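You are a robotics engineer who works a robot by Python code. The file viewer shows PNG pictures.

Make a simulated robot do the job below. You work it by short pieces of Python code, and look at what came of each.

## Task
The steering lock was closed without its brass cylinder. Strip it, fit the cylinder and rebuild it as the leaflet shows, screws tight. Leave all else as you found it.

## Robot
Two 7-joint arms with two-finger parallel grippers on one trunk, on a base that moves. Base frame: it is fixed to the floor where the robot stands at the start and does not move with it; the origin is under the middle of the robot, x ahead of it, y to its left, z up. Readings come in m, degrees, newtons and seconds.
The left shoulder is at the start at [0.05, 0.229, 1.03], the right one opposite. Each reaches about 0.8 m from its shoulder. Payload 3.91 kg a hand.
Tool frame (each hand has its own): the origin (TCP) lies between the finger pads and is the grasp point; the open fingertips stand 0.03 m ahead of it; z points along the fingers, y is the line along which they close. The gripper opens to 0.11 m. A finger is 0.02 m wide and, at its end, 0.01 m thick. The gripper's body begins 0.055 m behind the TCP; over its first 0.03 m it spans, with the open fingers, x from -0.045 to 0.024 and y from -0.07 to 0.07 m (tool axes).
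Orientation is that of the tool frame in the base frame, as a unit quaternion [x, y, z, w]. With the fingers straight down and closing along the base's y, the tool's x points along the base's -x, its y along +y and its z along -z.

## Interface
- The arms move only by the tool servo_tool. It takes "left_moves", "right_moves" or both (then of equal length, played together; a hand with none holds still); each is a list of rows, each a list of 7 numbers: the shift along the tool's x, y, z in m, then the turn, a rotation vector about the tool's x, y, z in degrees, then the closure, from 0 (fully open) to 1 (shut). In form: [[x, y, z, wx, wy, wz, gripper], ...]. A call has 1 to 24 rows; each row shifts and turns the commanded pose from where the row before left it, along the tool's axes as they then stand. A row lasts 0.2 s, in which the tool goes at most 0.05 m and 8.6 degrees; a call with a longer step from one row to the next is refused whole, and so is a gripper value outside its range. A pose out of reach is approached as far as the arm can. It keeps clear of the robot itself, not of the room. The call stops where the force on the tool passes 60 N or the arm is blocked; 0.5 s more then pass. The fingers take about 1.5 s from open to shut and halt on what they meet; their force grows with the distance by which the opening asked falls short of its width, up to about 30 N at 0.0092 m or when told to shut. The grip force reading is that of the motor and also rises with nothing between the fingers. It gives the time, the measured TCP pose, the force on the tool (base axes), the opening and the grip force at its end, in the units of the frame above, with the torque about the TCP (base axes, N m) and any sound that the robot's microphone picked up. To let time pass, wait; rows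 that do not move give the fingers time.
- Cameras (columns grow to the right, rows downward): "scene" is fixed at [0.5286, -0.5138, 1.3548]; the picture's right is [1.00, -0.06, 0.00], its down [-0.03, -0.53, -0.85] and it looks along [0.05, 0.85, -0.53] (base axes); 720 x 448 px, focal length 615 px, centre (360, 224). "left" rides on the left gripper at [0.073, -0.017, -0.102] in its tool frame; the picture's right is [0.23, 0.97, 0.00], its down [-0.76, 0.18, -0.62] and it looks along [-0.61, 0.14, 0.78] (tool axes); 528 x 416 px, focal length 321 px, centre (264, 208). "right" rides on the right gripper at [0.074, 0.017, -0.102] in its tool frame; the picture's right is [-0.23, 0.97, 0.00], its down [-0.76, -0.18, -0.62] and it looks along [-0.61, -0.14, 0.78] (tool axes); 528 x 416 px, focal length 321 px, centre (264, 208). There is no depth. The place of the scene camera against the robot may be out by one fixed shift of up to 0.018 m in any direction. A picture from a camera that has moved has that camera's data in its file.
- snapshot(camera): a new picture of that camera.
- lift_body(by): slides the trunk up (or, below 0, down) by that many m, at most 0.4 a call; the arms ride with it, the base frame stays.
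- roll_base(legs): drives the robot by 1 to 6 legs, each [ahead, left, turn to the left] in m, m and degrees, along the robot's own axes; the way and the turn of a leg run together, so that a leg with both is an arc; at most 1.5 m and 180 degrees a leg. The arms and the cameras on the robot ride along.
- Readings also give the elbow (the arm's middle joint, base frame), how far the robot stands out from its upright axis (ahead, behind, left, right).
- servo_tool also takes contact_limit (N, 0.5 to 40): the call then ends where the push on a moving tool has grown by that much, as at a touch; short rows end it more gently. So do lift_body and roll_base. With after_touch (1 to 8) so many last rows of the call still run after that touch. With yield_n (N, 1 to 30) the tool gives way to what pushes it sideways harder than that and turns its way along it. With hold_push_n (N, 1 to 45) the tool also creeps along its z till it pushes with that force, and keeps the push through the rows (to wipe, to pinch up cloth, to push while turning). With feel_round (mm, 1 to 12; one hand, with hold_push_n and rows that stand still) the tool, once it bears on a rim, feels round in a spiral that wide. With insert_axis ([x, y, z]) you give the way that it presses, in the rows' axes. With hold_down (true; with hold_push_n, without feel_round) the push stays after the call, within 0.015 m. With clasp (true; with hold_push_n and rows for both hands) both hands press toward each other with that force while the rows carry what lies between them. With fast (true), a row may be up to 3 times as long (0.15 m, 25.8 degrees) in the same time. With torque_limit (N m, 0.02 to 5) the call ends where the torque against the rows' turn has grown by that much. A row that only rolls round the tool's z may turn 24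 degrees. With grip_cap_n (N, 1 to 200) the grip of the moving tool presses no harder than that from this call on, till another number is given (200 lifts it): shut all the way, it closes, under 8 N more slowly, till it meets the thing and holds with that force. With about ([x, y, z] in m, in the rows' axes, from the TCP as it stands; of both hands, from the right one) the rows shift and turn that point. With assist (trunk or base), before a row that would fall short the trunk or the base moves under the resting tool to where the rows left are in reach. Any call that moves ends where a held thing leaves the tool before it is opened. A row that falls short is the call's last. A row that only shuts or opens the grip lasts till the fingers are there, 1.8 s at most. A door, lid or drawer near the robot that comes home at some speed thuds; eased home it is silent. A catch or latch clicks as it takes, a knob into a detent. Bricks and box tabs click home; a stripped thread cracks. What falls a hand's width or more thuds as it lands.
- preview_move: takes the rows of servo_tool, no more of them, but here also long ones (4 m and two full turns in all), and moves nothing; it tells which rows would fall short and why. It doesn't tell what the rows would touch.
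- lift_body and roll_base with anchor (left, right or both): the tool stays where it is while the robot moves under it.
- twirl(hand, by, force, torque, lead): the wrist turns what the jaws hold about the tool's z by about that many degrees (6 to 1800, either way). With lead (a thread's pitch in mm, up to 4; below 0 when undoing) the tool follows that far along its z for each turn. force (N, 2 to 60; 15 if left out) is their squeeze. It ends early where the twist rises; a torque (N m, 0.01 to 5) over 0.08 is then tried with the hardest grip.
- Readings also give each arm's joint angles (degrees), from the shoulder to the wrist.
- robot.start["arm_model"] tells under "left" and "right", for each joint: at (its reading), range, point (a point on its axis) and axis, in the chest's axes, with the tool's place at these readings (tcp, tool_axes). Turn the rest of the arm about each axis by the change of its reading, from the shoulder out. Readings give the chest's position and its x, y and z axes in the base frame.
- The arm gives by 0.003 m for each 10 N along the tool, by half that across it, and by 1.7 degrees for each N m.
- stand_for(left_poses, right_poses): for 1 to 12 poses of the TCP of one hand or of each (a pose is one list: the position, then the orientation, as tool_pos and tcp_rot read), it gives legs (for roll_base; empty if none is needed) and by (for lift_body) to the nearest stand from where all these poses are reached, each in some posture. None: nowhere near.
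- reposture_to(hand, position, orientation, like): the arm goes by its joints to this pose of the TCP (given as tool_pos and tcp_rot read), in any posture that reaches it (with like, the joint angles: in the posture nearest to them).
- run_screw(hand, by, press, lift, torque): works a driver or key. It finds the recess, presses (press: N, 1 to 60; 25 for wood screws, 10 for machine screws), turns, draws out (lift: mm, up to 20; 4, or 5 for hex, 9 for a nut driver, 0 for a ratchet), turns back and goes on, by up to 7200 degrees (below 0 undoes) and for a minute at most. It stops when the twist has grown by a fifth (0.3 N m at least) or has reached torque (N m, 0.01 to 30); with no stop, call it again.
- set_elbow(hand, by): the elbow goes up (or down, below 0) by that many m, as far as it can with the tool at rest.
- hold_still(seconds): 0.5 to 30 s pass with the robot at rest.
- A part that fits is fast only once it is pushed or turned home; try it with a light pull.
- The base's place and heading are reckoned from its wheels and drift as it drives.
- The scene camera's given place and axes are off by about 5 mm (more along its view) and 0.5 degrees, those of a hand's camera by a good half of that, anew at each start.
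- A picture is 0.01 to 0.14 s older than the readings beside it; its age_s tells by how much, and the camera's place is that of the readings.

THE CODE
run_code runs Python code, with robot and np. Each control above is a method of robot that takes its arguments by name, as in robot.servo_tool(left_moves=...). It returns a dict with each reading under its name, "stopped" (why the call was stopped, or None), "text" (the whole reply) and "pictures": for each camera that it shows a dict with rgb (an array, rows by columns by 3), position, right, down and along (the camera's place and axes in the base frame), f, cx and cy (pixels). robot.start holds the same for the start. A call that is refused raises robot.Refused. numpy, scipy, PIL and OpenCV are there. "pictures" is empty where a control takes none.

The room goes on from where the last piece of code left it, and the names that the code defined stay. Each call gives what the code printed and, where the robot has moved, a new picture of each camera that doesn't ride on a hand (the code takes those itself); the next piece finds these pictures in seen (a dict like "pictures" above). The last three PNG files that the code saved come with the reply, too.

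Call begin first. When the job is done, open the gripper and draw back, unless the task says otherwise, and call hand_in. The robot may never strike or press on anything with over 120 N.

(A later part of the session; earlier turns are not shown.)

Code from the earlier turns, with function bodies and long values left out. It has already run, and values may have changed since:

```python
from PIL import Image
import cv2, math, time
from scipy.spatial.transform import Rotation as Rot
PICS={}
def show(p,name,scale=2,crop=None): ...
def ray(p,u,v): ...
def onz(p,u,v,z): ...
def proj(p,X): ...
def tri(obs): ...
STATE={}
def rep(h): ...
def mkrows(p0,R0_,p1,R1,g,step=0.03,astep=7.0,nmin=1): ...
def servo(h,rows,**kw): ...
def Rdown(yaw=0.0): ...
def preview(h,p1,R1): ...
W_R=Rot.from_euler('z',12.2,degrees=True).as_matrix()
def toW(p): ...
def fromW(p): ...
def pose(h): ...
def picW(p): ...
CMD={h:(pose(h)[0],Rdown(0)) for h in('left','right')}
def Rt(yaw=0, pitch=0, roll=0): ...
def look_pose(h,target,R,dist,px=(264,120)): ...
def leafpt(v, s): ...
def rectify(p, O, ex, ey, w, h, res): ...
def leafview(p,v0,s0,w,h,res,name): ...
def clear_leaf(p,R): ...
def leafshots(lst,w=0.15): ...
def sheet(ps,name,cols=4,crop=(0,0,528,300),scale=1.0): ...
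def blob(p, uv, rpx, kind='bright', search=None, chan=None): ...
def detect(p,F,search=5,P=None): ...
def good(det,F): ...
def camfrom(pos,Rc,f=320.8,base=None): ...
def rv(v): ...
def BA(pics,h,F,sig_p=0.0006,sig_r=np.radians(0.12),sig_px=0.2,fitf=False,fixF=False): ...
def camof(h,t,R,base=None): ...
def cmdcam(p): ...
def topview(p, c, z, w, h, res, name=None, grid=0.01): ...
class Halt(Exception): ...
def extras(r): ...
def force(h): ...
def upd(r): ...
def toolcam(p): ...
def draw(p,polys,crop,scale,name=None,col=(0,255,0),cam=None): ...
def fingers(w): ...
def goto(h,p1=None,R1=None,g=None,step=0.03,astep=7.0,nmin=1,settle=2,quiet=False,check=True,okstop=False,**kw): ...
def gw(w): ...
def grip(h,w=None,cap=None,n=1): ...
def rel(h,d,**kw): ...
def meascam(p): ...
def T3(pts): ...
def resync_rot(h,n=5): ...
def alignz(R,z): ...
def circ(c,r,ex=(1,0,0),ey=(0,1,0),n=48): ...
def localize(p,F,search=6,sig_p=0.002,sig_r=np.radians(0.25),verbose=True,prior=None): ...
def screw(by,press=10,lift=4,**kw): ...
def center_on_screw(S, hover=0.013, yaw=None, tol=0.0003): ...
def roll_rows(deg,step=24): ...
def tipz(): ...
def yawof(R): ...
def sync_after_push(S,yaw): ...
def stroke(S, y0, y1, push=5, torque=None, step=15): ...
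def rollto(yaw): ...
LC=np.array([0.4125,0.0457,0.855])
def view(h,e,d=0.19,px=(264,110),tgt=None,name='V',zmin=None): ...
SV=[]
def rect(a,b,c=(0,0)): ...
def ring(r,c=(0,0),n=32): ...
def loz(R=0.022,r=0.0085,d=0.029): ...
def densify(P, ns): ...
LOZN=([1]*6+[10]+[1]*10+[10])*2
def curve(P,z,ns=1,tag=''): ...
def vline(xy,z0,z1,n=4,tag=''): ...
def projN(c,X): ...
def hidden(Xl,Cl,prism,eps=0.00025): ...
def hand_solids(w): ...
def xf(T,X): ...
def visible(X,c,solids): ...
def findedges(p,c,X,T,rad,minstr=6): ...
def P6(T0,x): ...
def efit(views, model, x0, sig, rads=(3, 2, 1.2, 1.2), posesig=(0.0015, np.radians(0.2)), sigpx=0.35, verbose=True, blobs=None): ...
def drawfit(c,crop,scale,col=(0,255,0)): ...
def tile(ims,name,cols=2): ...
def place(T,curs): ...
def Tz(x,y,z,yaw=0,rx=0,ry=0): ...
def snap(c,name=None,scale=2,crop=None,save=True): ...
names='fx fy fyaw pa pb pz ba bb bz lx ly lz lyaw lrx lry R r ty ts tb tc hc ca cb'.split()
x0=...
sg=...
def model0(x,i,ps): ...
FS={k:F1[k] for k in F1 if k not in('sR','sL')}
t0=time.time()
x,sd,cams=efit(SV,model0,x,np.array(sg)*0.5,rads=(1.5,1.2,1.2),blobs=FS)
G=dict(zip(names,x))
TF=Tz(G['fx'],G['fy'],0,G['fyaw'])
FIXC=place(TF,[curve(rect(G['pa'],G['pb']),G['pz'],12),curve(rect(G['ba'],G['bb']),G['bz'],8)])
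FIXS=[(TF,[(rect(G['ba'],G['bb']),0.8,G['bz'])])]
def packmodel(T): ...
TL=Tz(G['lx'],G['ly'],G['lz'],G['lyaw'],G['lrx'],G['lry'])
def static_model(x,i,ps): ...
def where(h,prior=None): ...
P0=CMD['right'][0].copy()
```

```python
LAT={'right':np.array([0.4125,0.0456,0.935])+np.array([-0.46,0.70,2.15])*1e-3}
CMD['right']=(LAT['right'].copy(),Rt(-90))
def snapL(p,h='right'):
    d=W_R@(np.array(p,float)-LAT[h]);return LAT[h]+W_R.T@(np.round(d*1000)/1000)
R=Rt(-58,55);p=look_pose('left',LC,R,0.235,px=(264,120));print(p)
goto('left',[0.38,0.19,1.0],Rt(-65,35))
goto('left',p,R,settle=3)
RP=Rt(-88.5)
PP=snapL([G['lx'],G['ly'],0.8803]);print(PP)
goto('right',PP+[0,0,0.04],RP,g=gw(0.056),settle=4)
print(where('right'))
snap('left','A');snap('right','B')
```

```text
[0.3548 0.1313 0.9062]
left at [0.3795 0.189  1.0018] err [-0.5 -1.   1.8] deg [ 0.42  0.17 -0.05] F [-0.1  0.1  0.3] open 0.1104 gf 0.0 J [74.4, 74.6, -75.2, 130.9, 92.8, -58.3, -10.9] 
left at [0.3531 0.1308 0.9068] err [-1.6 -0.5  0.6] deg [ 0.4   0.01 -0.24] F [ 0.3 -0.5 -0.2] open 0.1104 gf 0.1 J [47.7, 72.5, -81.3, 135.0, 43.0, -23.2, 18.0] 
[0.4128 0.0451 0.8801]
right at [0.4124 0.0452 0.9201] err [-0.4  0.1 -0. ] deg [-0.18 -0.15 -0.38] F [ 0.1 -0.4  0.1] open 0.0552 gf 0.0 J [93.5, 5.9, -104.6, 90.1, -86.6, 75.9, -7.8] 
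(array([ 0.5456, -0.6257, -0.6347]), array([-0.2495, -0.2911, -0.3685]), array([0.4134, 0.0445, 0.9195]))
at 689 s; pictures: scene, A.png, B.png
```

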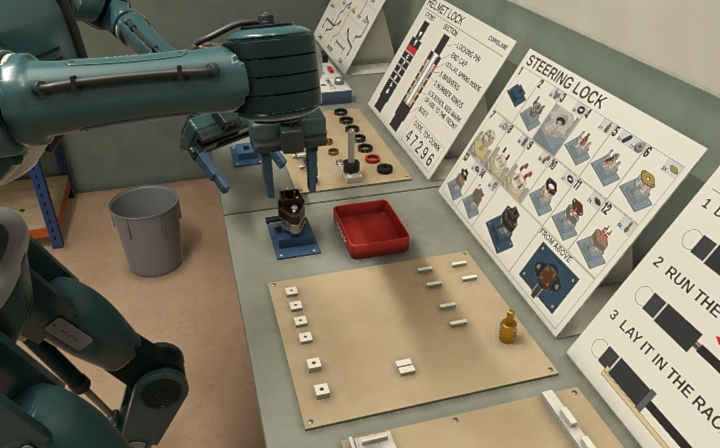

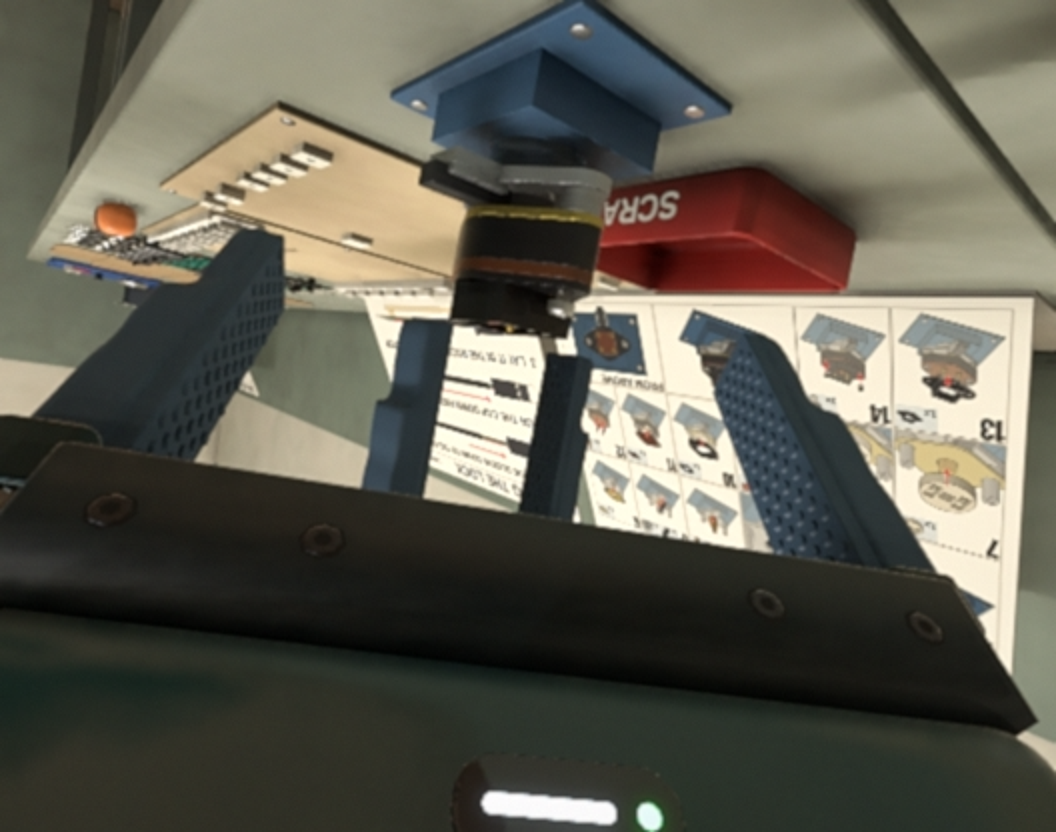

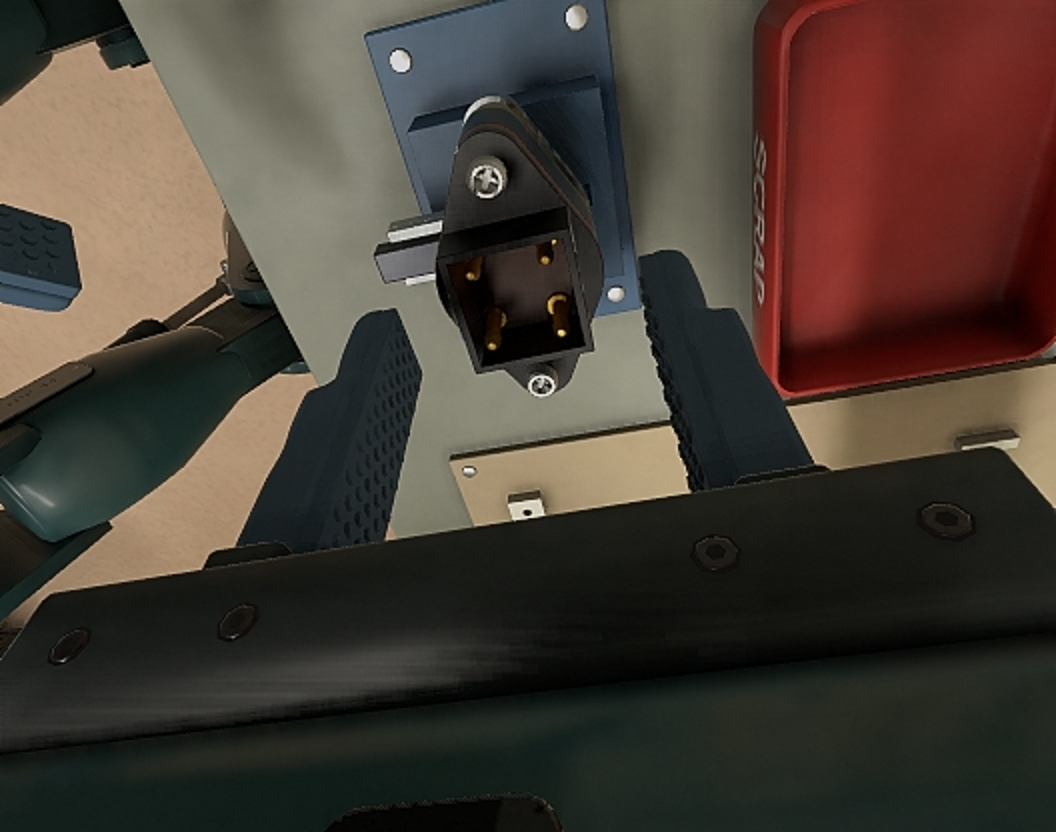

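```python
def upr(q,crop,scale):
    a=cv2.resize(np.ascontiguousarray(q['rgb'][crop[1]:crop[3],crop[0]:crop[2]]),None,fx=scale,fy=scale,interpolation=cv2.INTER_CUBIC)
    return np.ascontiguousarray(a[::-1,::-1])
def both(name='t',cl=(180,50,350,210),cr=(180,50,350,230),s=5):
    qa=snap('left','A',save=False);qb=snap('right','B',save=False)
    tile([upr(qa,cl,s),draw(qb,[],cr,s)],name);return qa,qb
PP=snapL([G['lx']-0.0006,G['ly']+0.0006,0.8812]);print(PP)
goto('right',PP+[0,0,0.012],RP,quiet=True,step=0.01)
goto('right',PP,RP,step=0.003,contact_limit=3,settle=4)
print(where('right'))
qa,qb=both()
```

```text
[0.412  0.0463 0.8811]
right at [0.4124 0.0471 0.8804] err [ 0.3  0.8 -0.8] deg [-0.18 -0.15 -0.38] F [-0.3 -0.1  0.2] open 0.0552 gf 0.1 J [89.6, 4.7, -107.3, 88.2, -89.9, 72.8, -7.6] 
(array([ 0.5246, -0.6892, -0.2891]), array([-0.2747, -0.2062, -0.4419]), array([0.4126, 0.0456, 0.8809]))
at 692 s; pictures: scene, t.png
```

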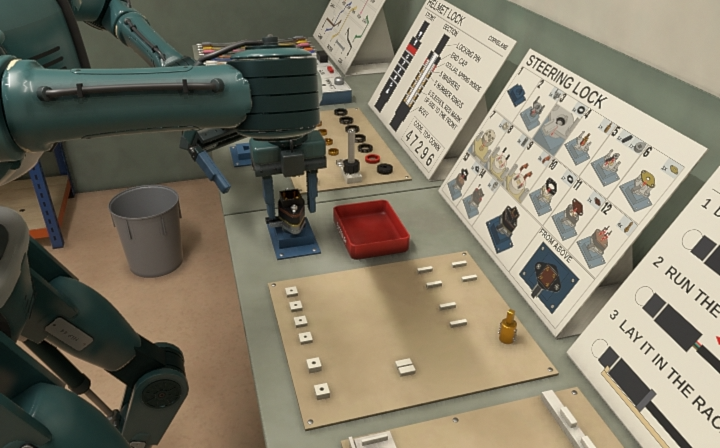

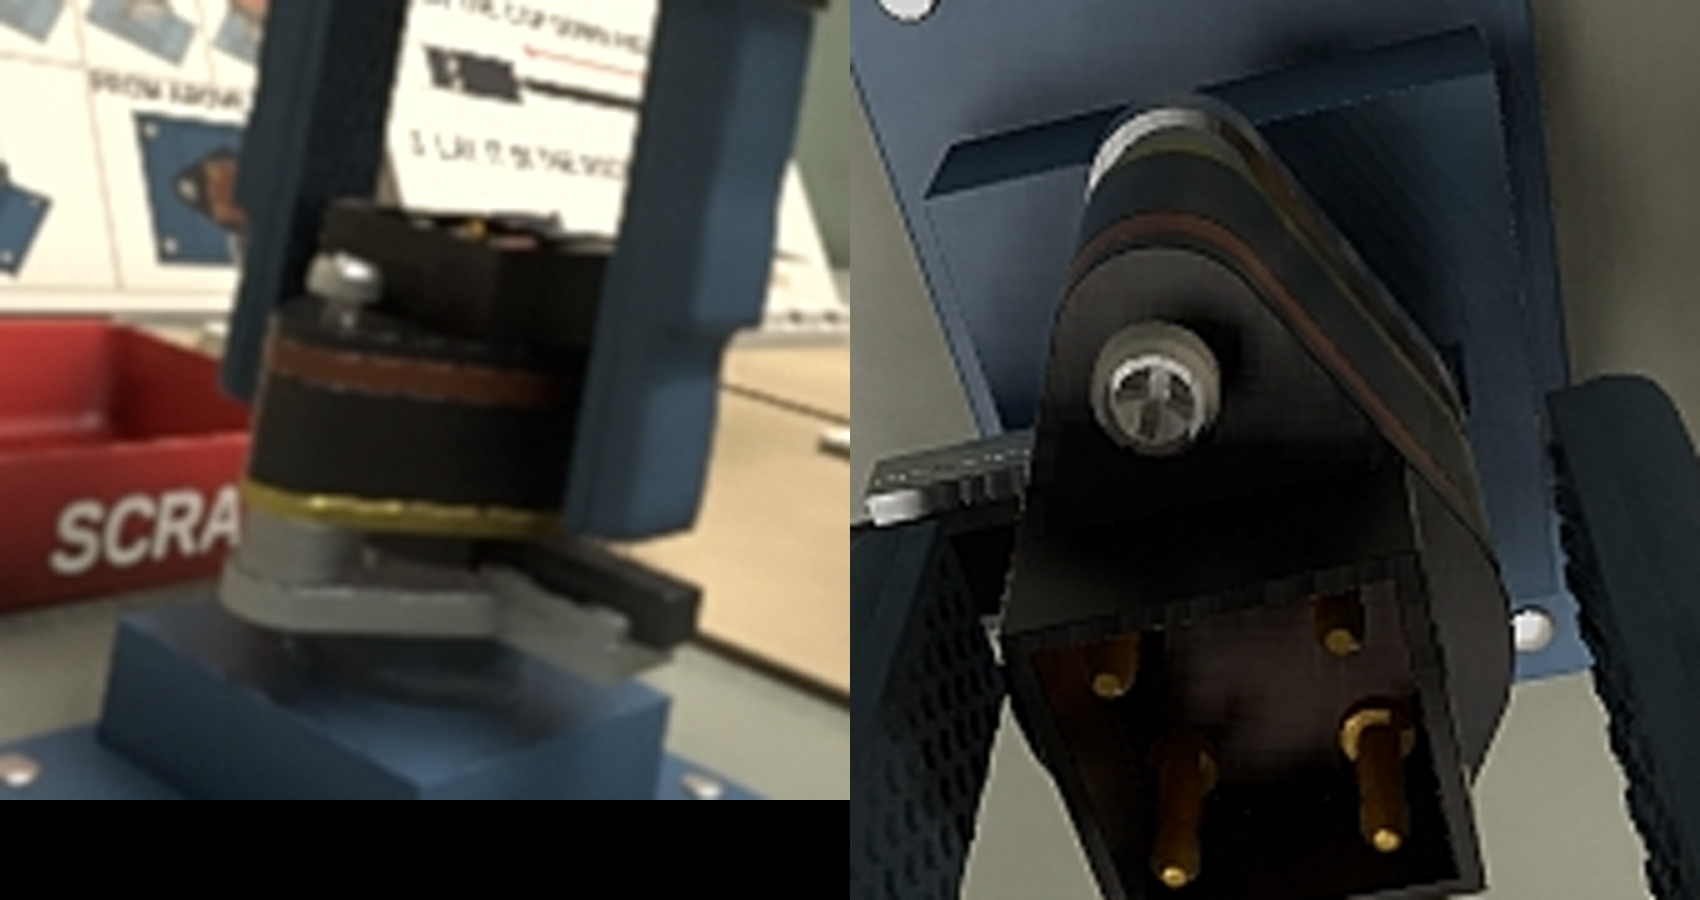

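```python
grip('right',0.047)
grip('right',None,cap=12,n=3)
qa0,qb0=both('t0')
r=rel('right',[0,0,0.004],step=0.001,contact_limit=4,settle=3)
qa1,qb1=both('t1')
```

```text
right grip: open 0.0465 gf 0.0 F [-0.1  0.1  0.2] M [0.0, 0.02, -0.01] pos [0.4125 0.0471 0.8804] 
right grip: open 0.0438 gf 11.5 F [-0.1  0.2 -0. ] M [-0.03, 0.01, 0.01] pos [0.4123 0.0471 0.8803] 
right at [0.4123 0.0473 0.8841] err [ 0.3  1.  -1. ] deg [-0.18 -0.15 -0.38] F [ 0.   0.1 -0.4] open 0.0435 gf 11.1 J [90.0, 4.9, -107.0, 88.5, -89.6, 73.1, -7.6]
at 697 s; pictures: scene, t0.png, t1.png
```

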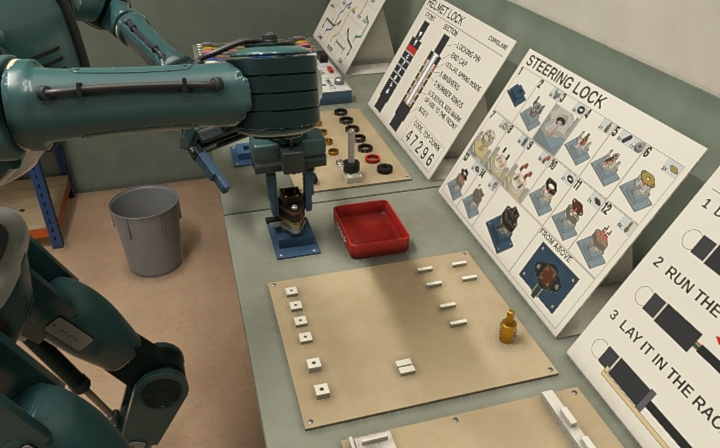

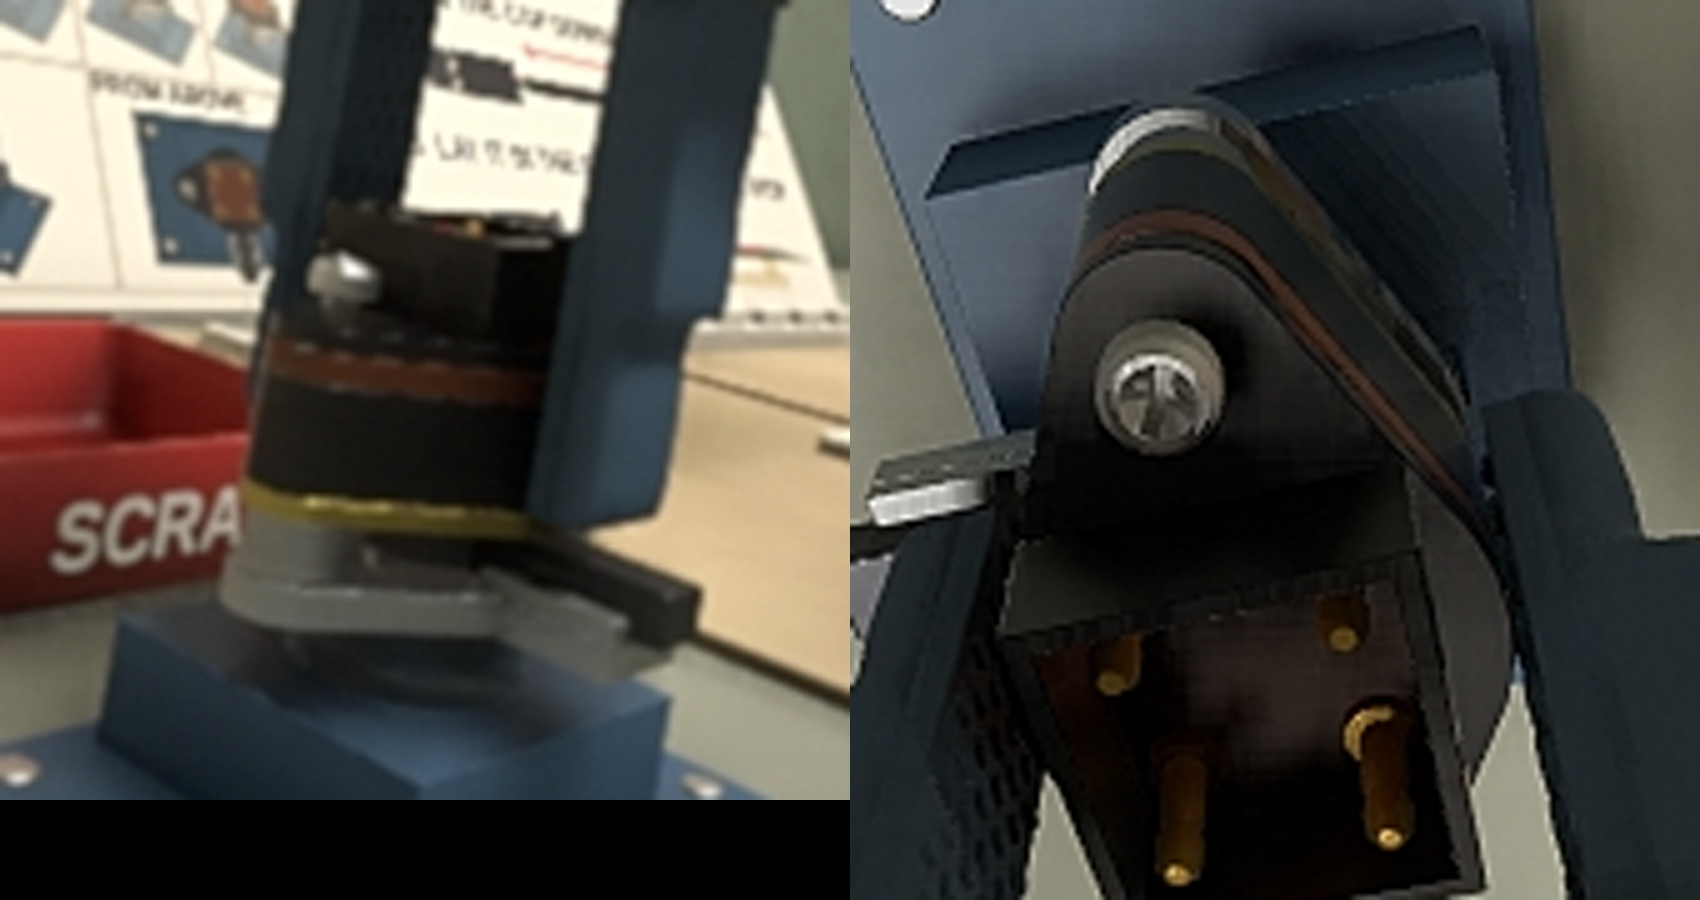

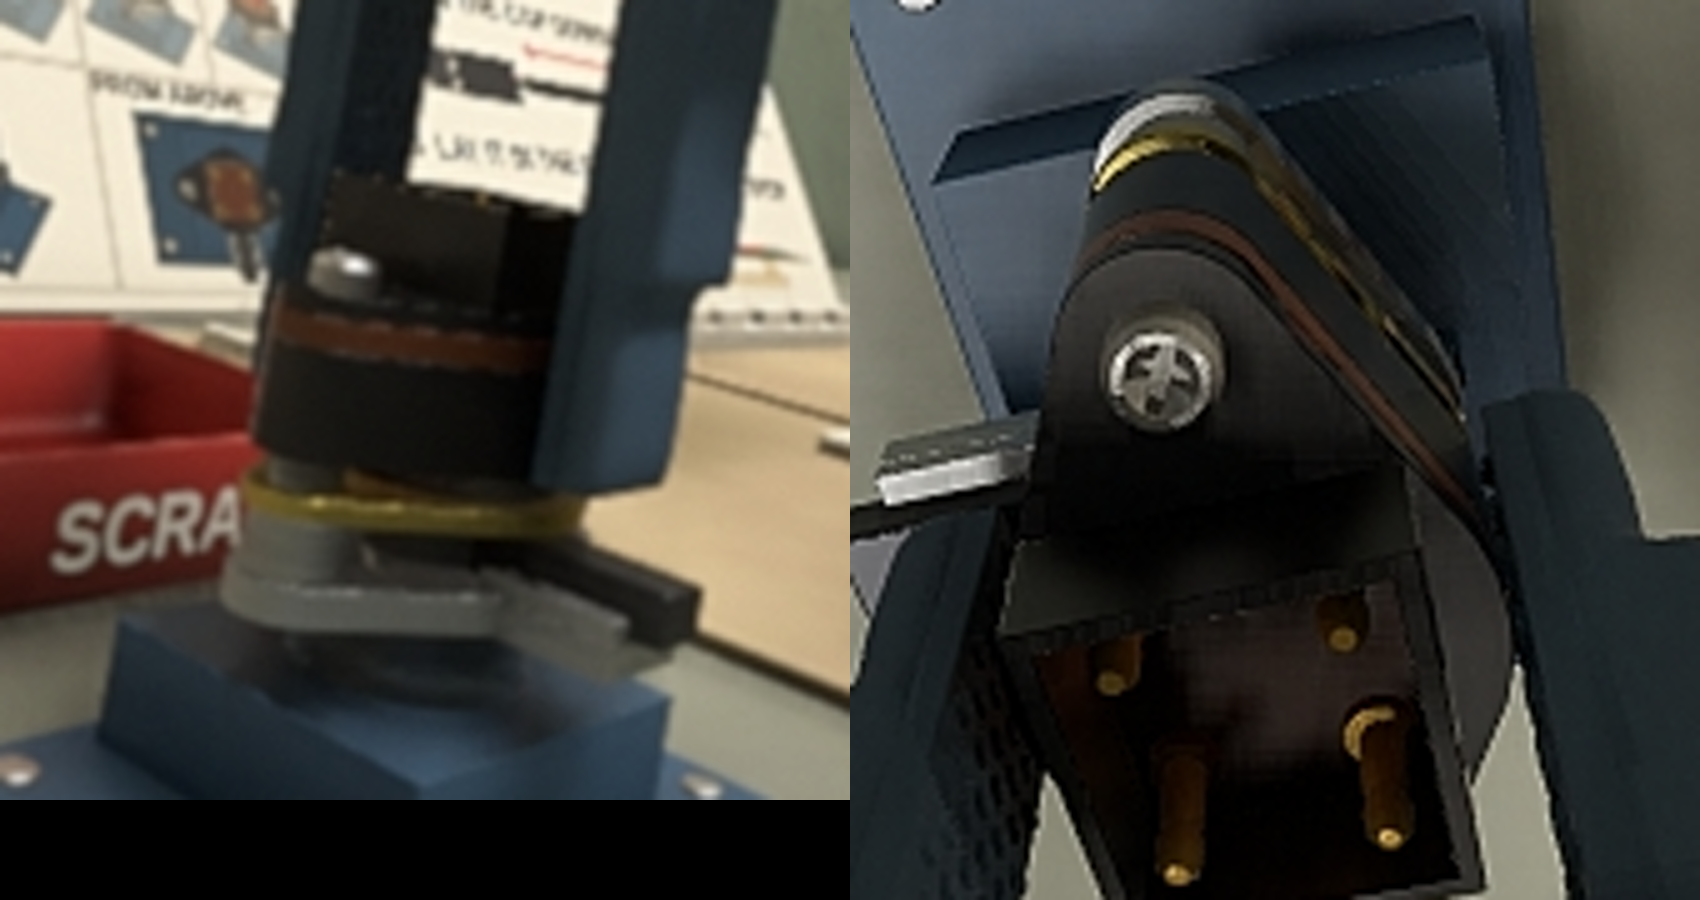

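```python
r=rel('right',[0,0,0.004],step=0.001,contact_limit=3,settle=3)
qa1,qb1=both('t1')
```

```text
right at [0.4119 0.0475 0.8897] err [-0.1  1.2  0.6] deg [-0.18 -0.15 -0.38] F [-0.  -0.  -0.5] open 0.0435 gf 11.7 J [90.4, 5.0, -106.7, 88.7, -89.3, 73.5, -7.6]
at 699 s; pictures: scene, t1.png
```

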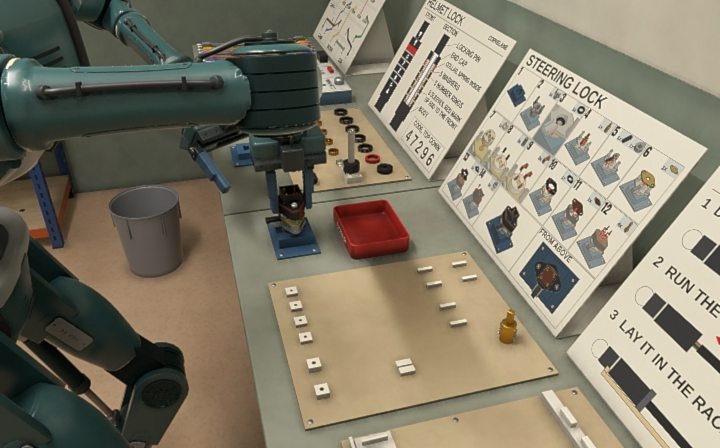

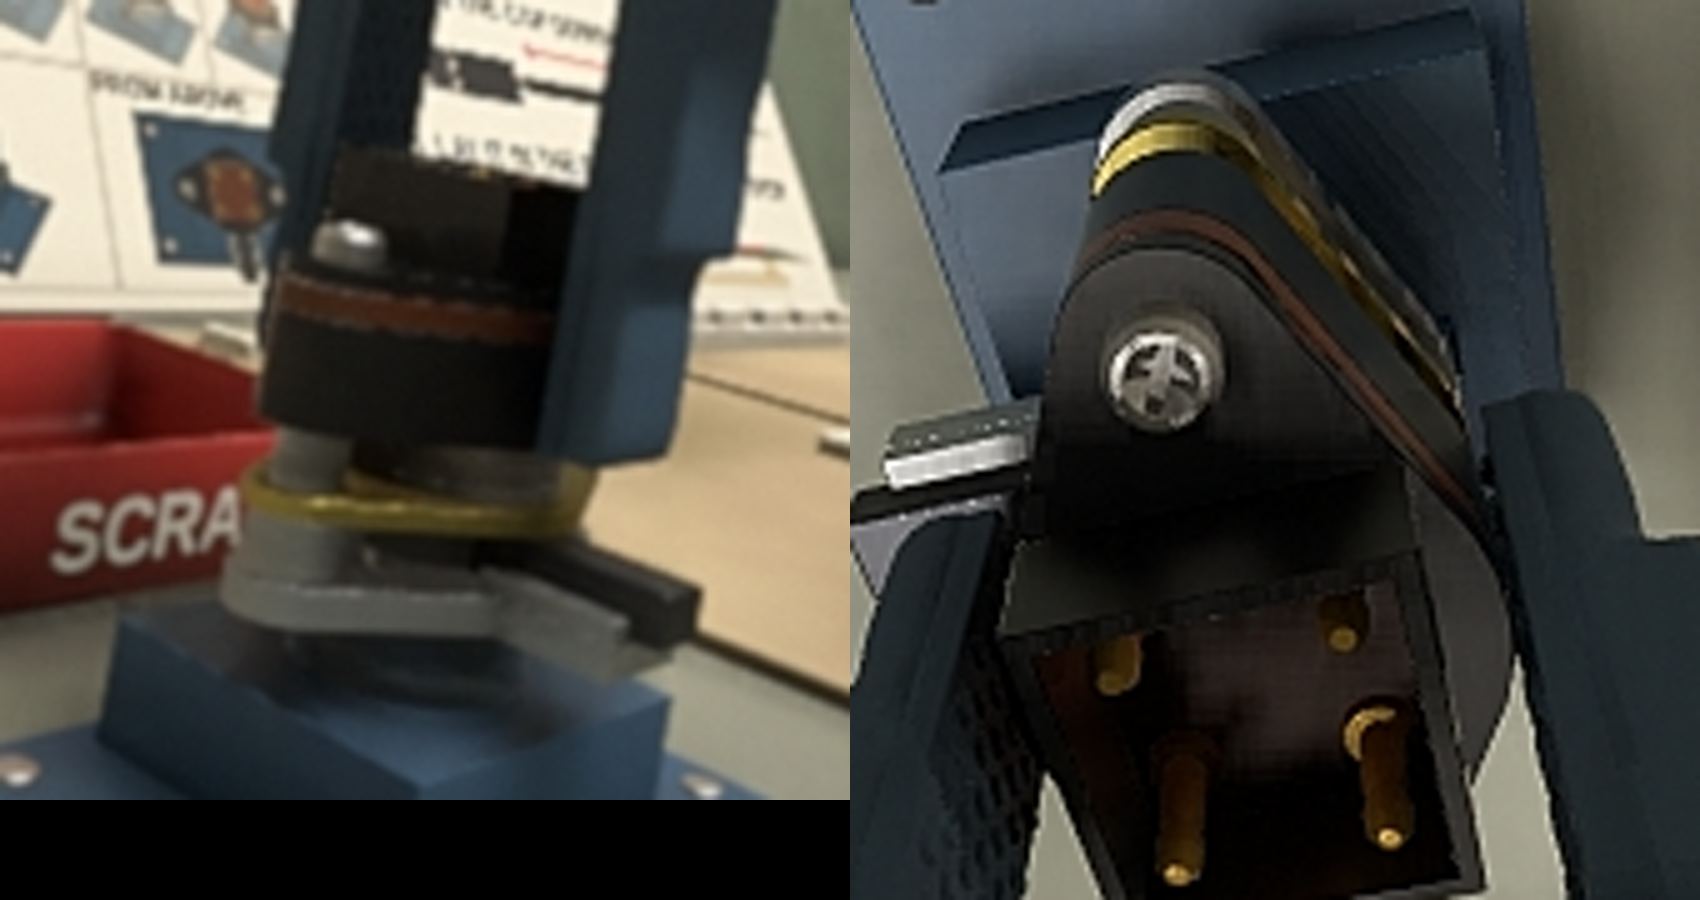

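```python
r=rel('right',[0,0,0.014],step=0.002,contact_limit=3,settle=3)
REF_pack22=both('t0');print(CMD['right'][0]-PP)
r=rel('right',[0,0,0.018],step=0.004,settle=3)
REF_pack40=both('t1',cl=(180,60,350,230))
```

```text
right at [0.4116 0.0456 0.9033] err [-0.4 -0.7  0.1] deg [-0.18 -0.15 -0.38] F [ 0.  -0.3 -0.6] open 0.0435 gf 11.6 J [91.7, 5.4, -105.6, 89.5, -88.2, 74.7, -7.5] 
[0.    0.    0.022]
right at [0.412  0.0472 0.9212] err [-0.1  0.9  0. ] deg [-0.18 -0.15 -0.38] F [ 0.3  0.1 -0.4] open 0.0435 gf 11.2 J [93.4, 5.8, -104.2, 90.2, -86.7, 76.3, -7.6]
at 703 s; pictures: scene, t0.png, t1.png
```

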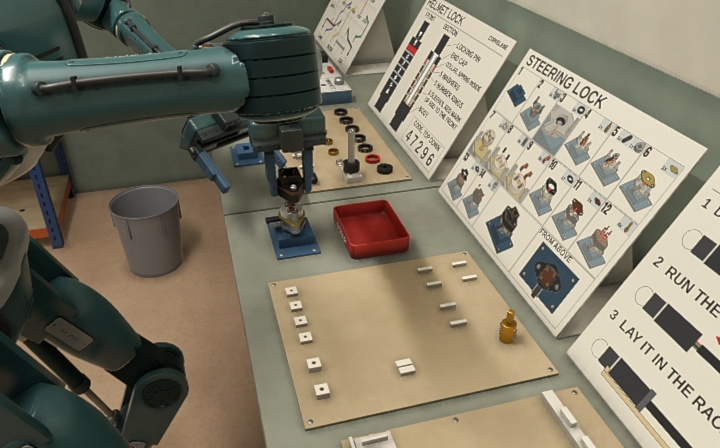

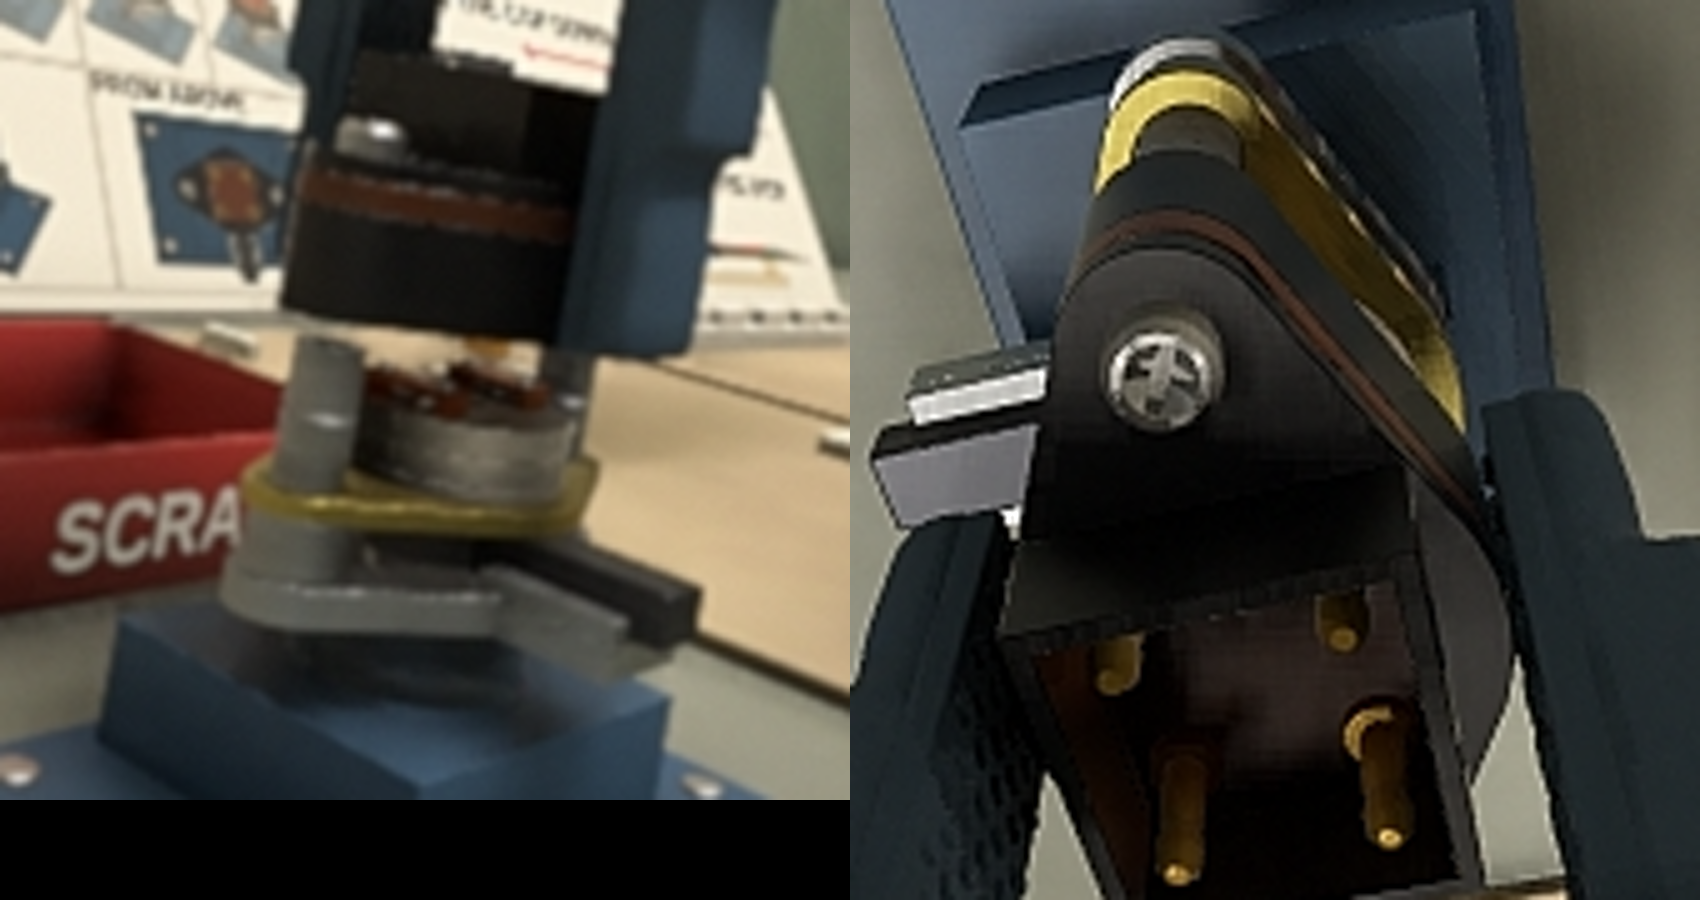

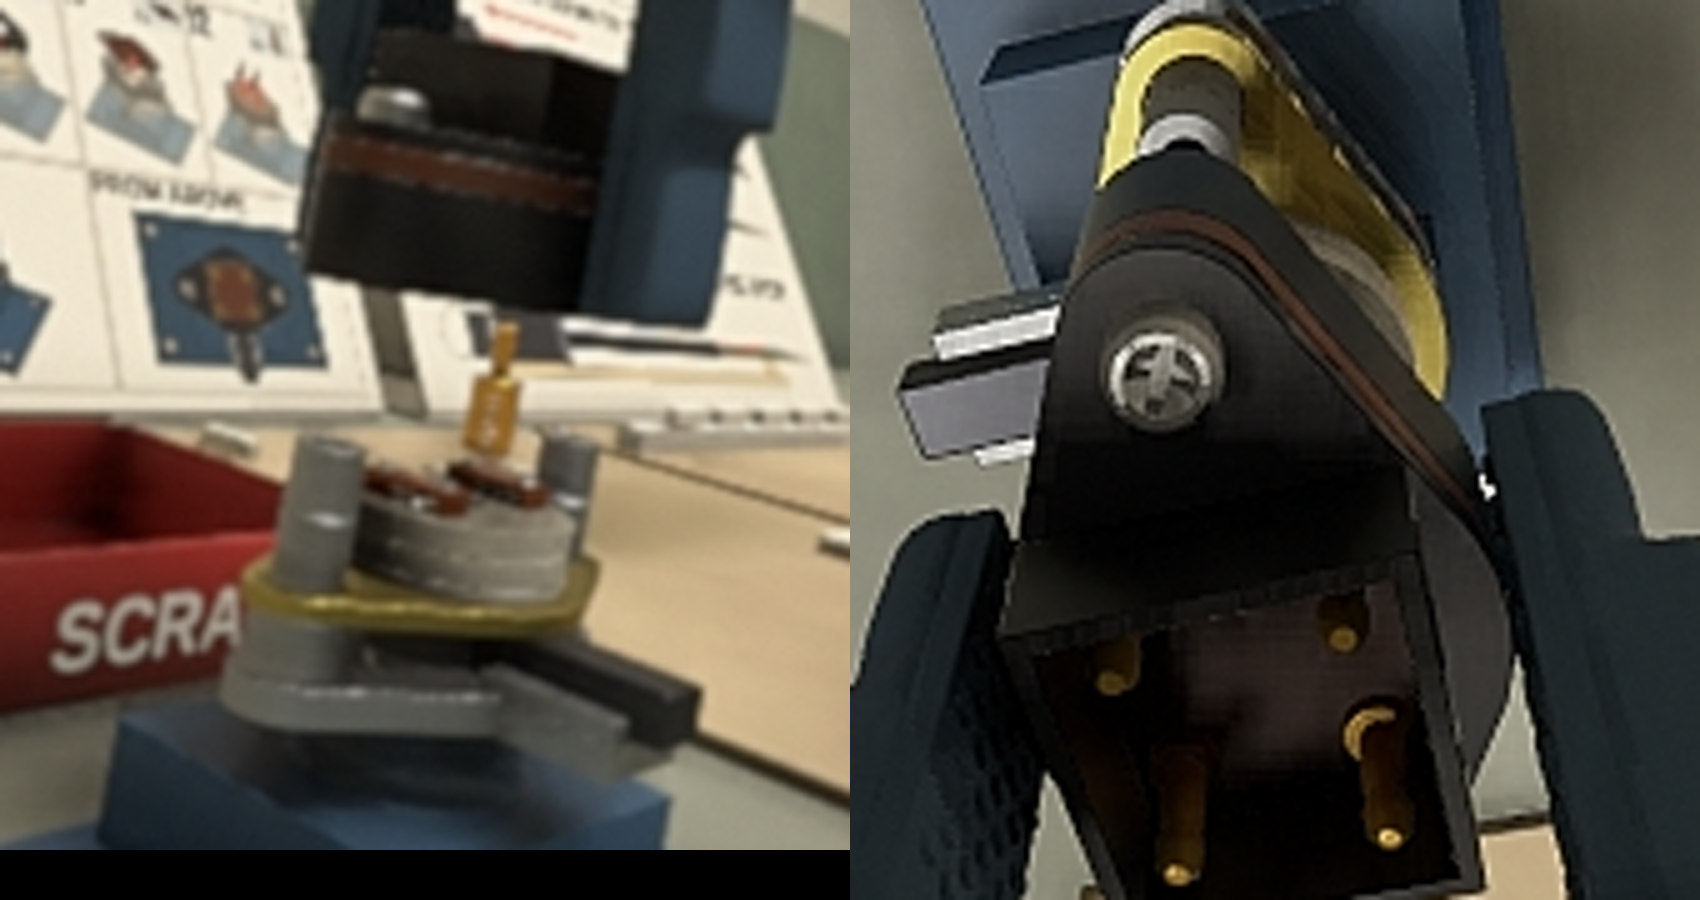

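```python
PARK={}
def setdown(h,xy,zexp,lim=2.0,R=None,over=0.003,hover=0.006):
    R=CMD[h][1] if R is None else R
    p=snapL([xy[0],xy[1],zexp+hover],h)
    goto(h,[p[0],p[1],CMD[h][0][2]],R,step=0.015,quiet=True)
    goto(h,p,R,step=0.012,quiet=True)
    r=goto(h,[p[0],p[1],zexp-over],R,step=0.001,contact_limit=lim,okstop=True,settle=0)
    if not r['stopped']: raise Halt('no touch')
    return CMD[h][0].copy()
rel('right',[0,0,0.01],step=0.01,quiet=True)
PARK['pack']=setdown('right',(0.53,-0.21),0.803+(0.8809-0.8487))
r=upd(robot.hold_still(seconds=0.6));print(force('right'))
snap('right','B')
```

```text
right at [ 0.5266 -0.2121  0.8357] err [-2.9 -1.8  3.5] deg [ 0.    0.   -0.46] F [-0.8  0.8  0. ] open 0.0437 gf 12.2 J [85.4, 34.7, -109.4, 78.0, -89.4, 67.6, -47.2] ['stopped in row 9 (right hand): the force on the tool changed']
[-0.0745  0.1286  0.18  ]
at 713 s; pictures: scene, B.png
```

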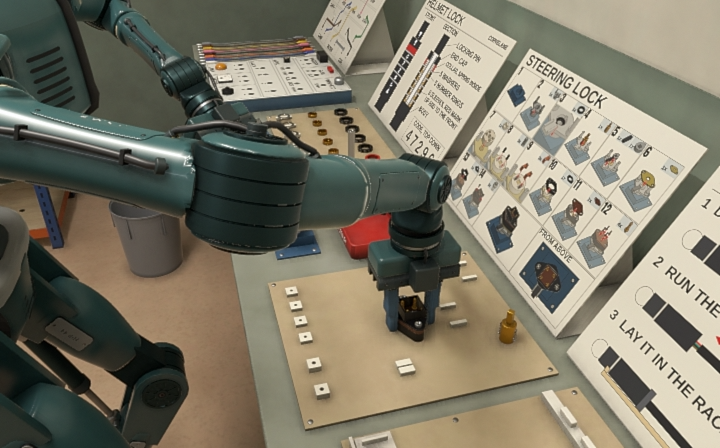

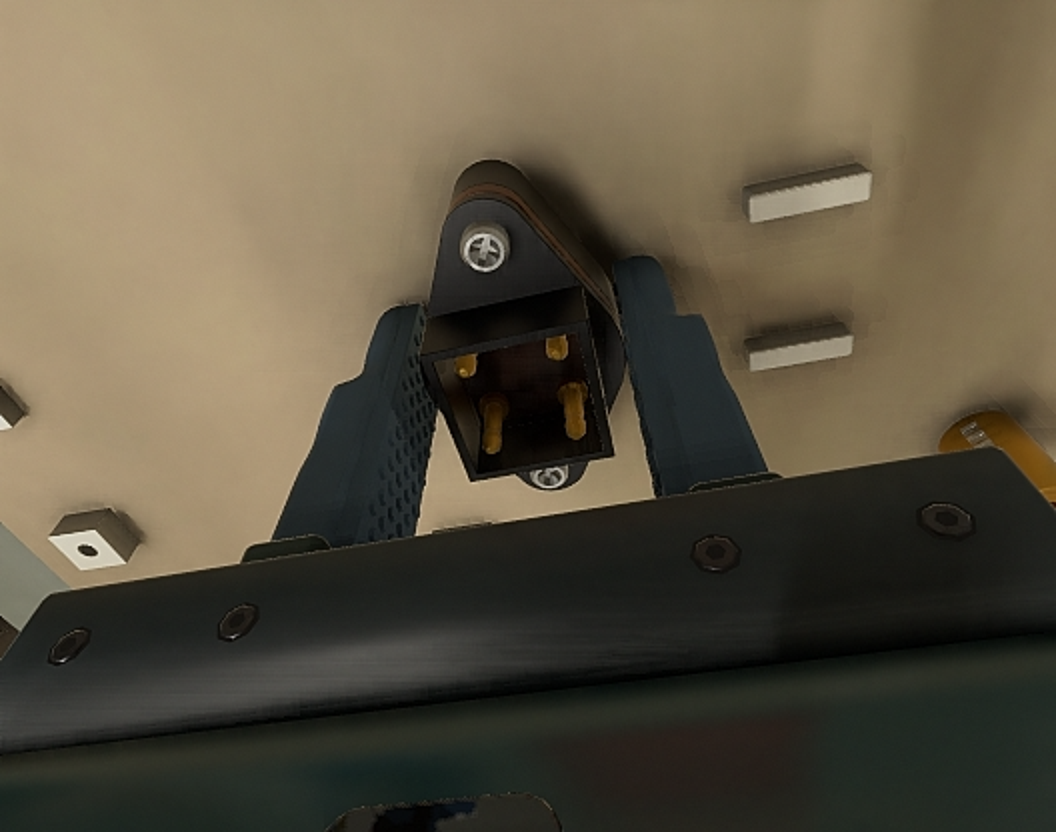

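```python
REFG={'pack_held':PICS['B']}
grip('right',0.048);grip('right',0.056)
REFG['pack_open']=snap('right','B',save=False)
rel('right',[0,0,0.05],step=0.01,quiet=True)
REFG['pack_hover']=snap('right','B',save=False)
rel('right',[0,0,0.03],quiet=True)
goto('right',snapL([0.4125,0.0456,0.915]),Rt(-90),quiet=True,settle=4)
V1=snap('right','B',save=False)
goto('right',snapL([0.4125,-0.01,0.915]),Rt(-90),quiet=True,settle=4)
V2=snap('right','B',save=False)
tile([draw(REFG['pack_open'],[],(180,50,350,260),3.5),draw(V1,[],(180,20,350,210),4.5),draw(V2,[],(160,0,330,150),4.5)],'t',3)
```

```text
right grip: open 0.0476 gf 0.0 F [-0.1  0.   0.1] M [0.0, 0.06, 0.02] pos [ 0.5266 -0.2121  0.8357] 
right grip: open 0.0555 gf 0.1 F [ 0.   0.1 -0.1] M [-0.01, -0.01, 0.01] pos [ 0.5266 -0.2121  0.8357]
at 722 s; pictures: scene
```

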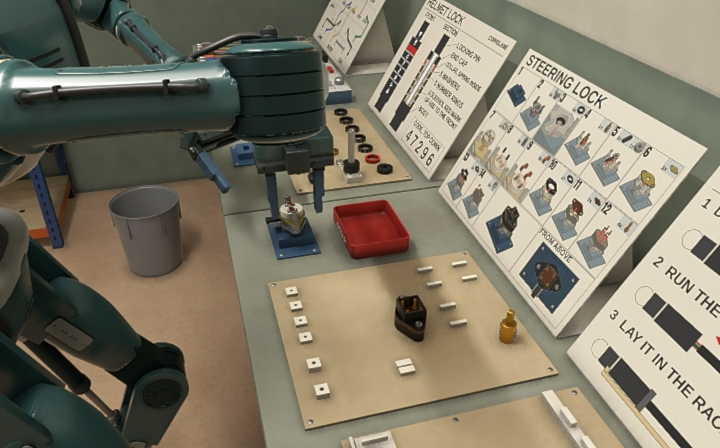

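```python
_tile=tile
def tile(ims,name,cols=2):
    _tile(ims,name,cols);im=Image.open(name+'.png');s=min(1,1900/max(im.size))
    if s<1: im.resize((int(im.width*s),int(im.height*s)),Image.LANCZOS).save(name+'.png');print('scaled by',s)
tile([draw(V1,[],(190,40,330,190),6),draw(V2,[],(150,0,290,110),7)],'t',2)
show(REFG['pack_open'],'t2',4,(180,50,350,260))
```

```text
scaled by 0.9693877551020408
at 722 s; pictures: t.png, t2.png
```

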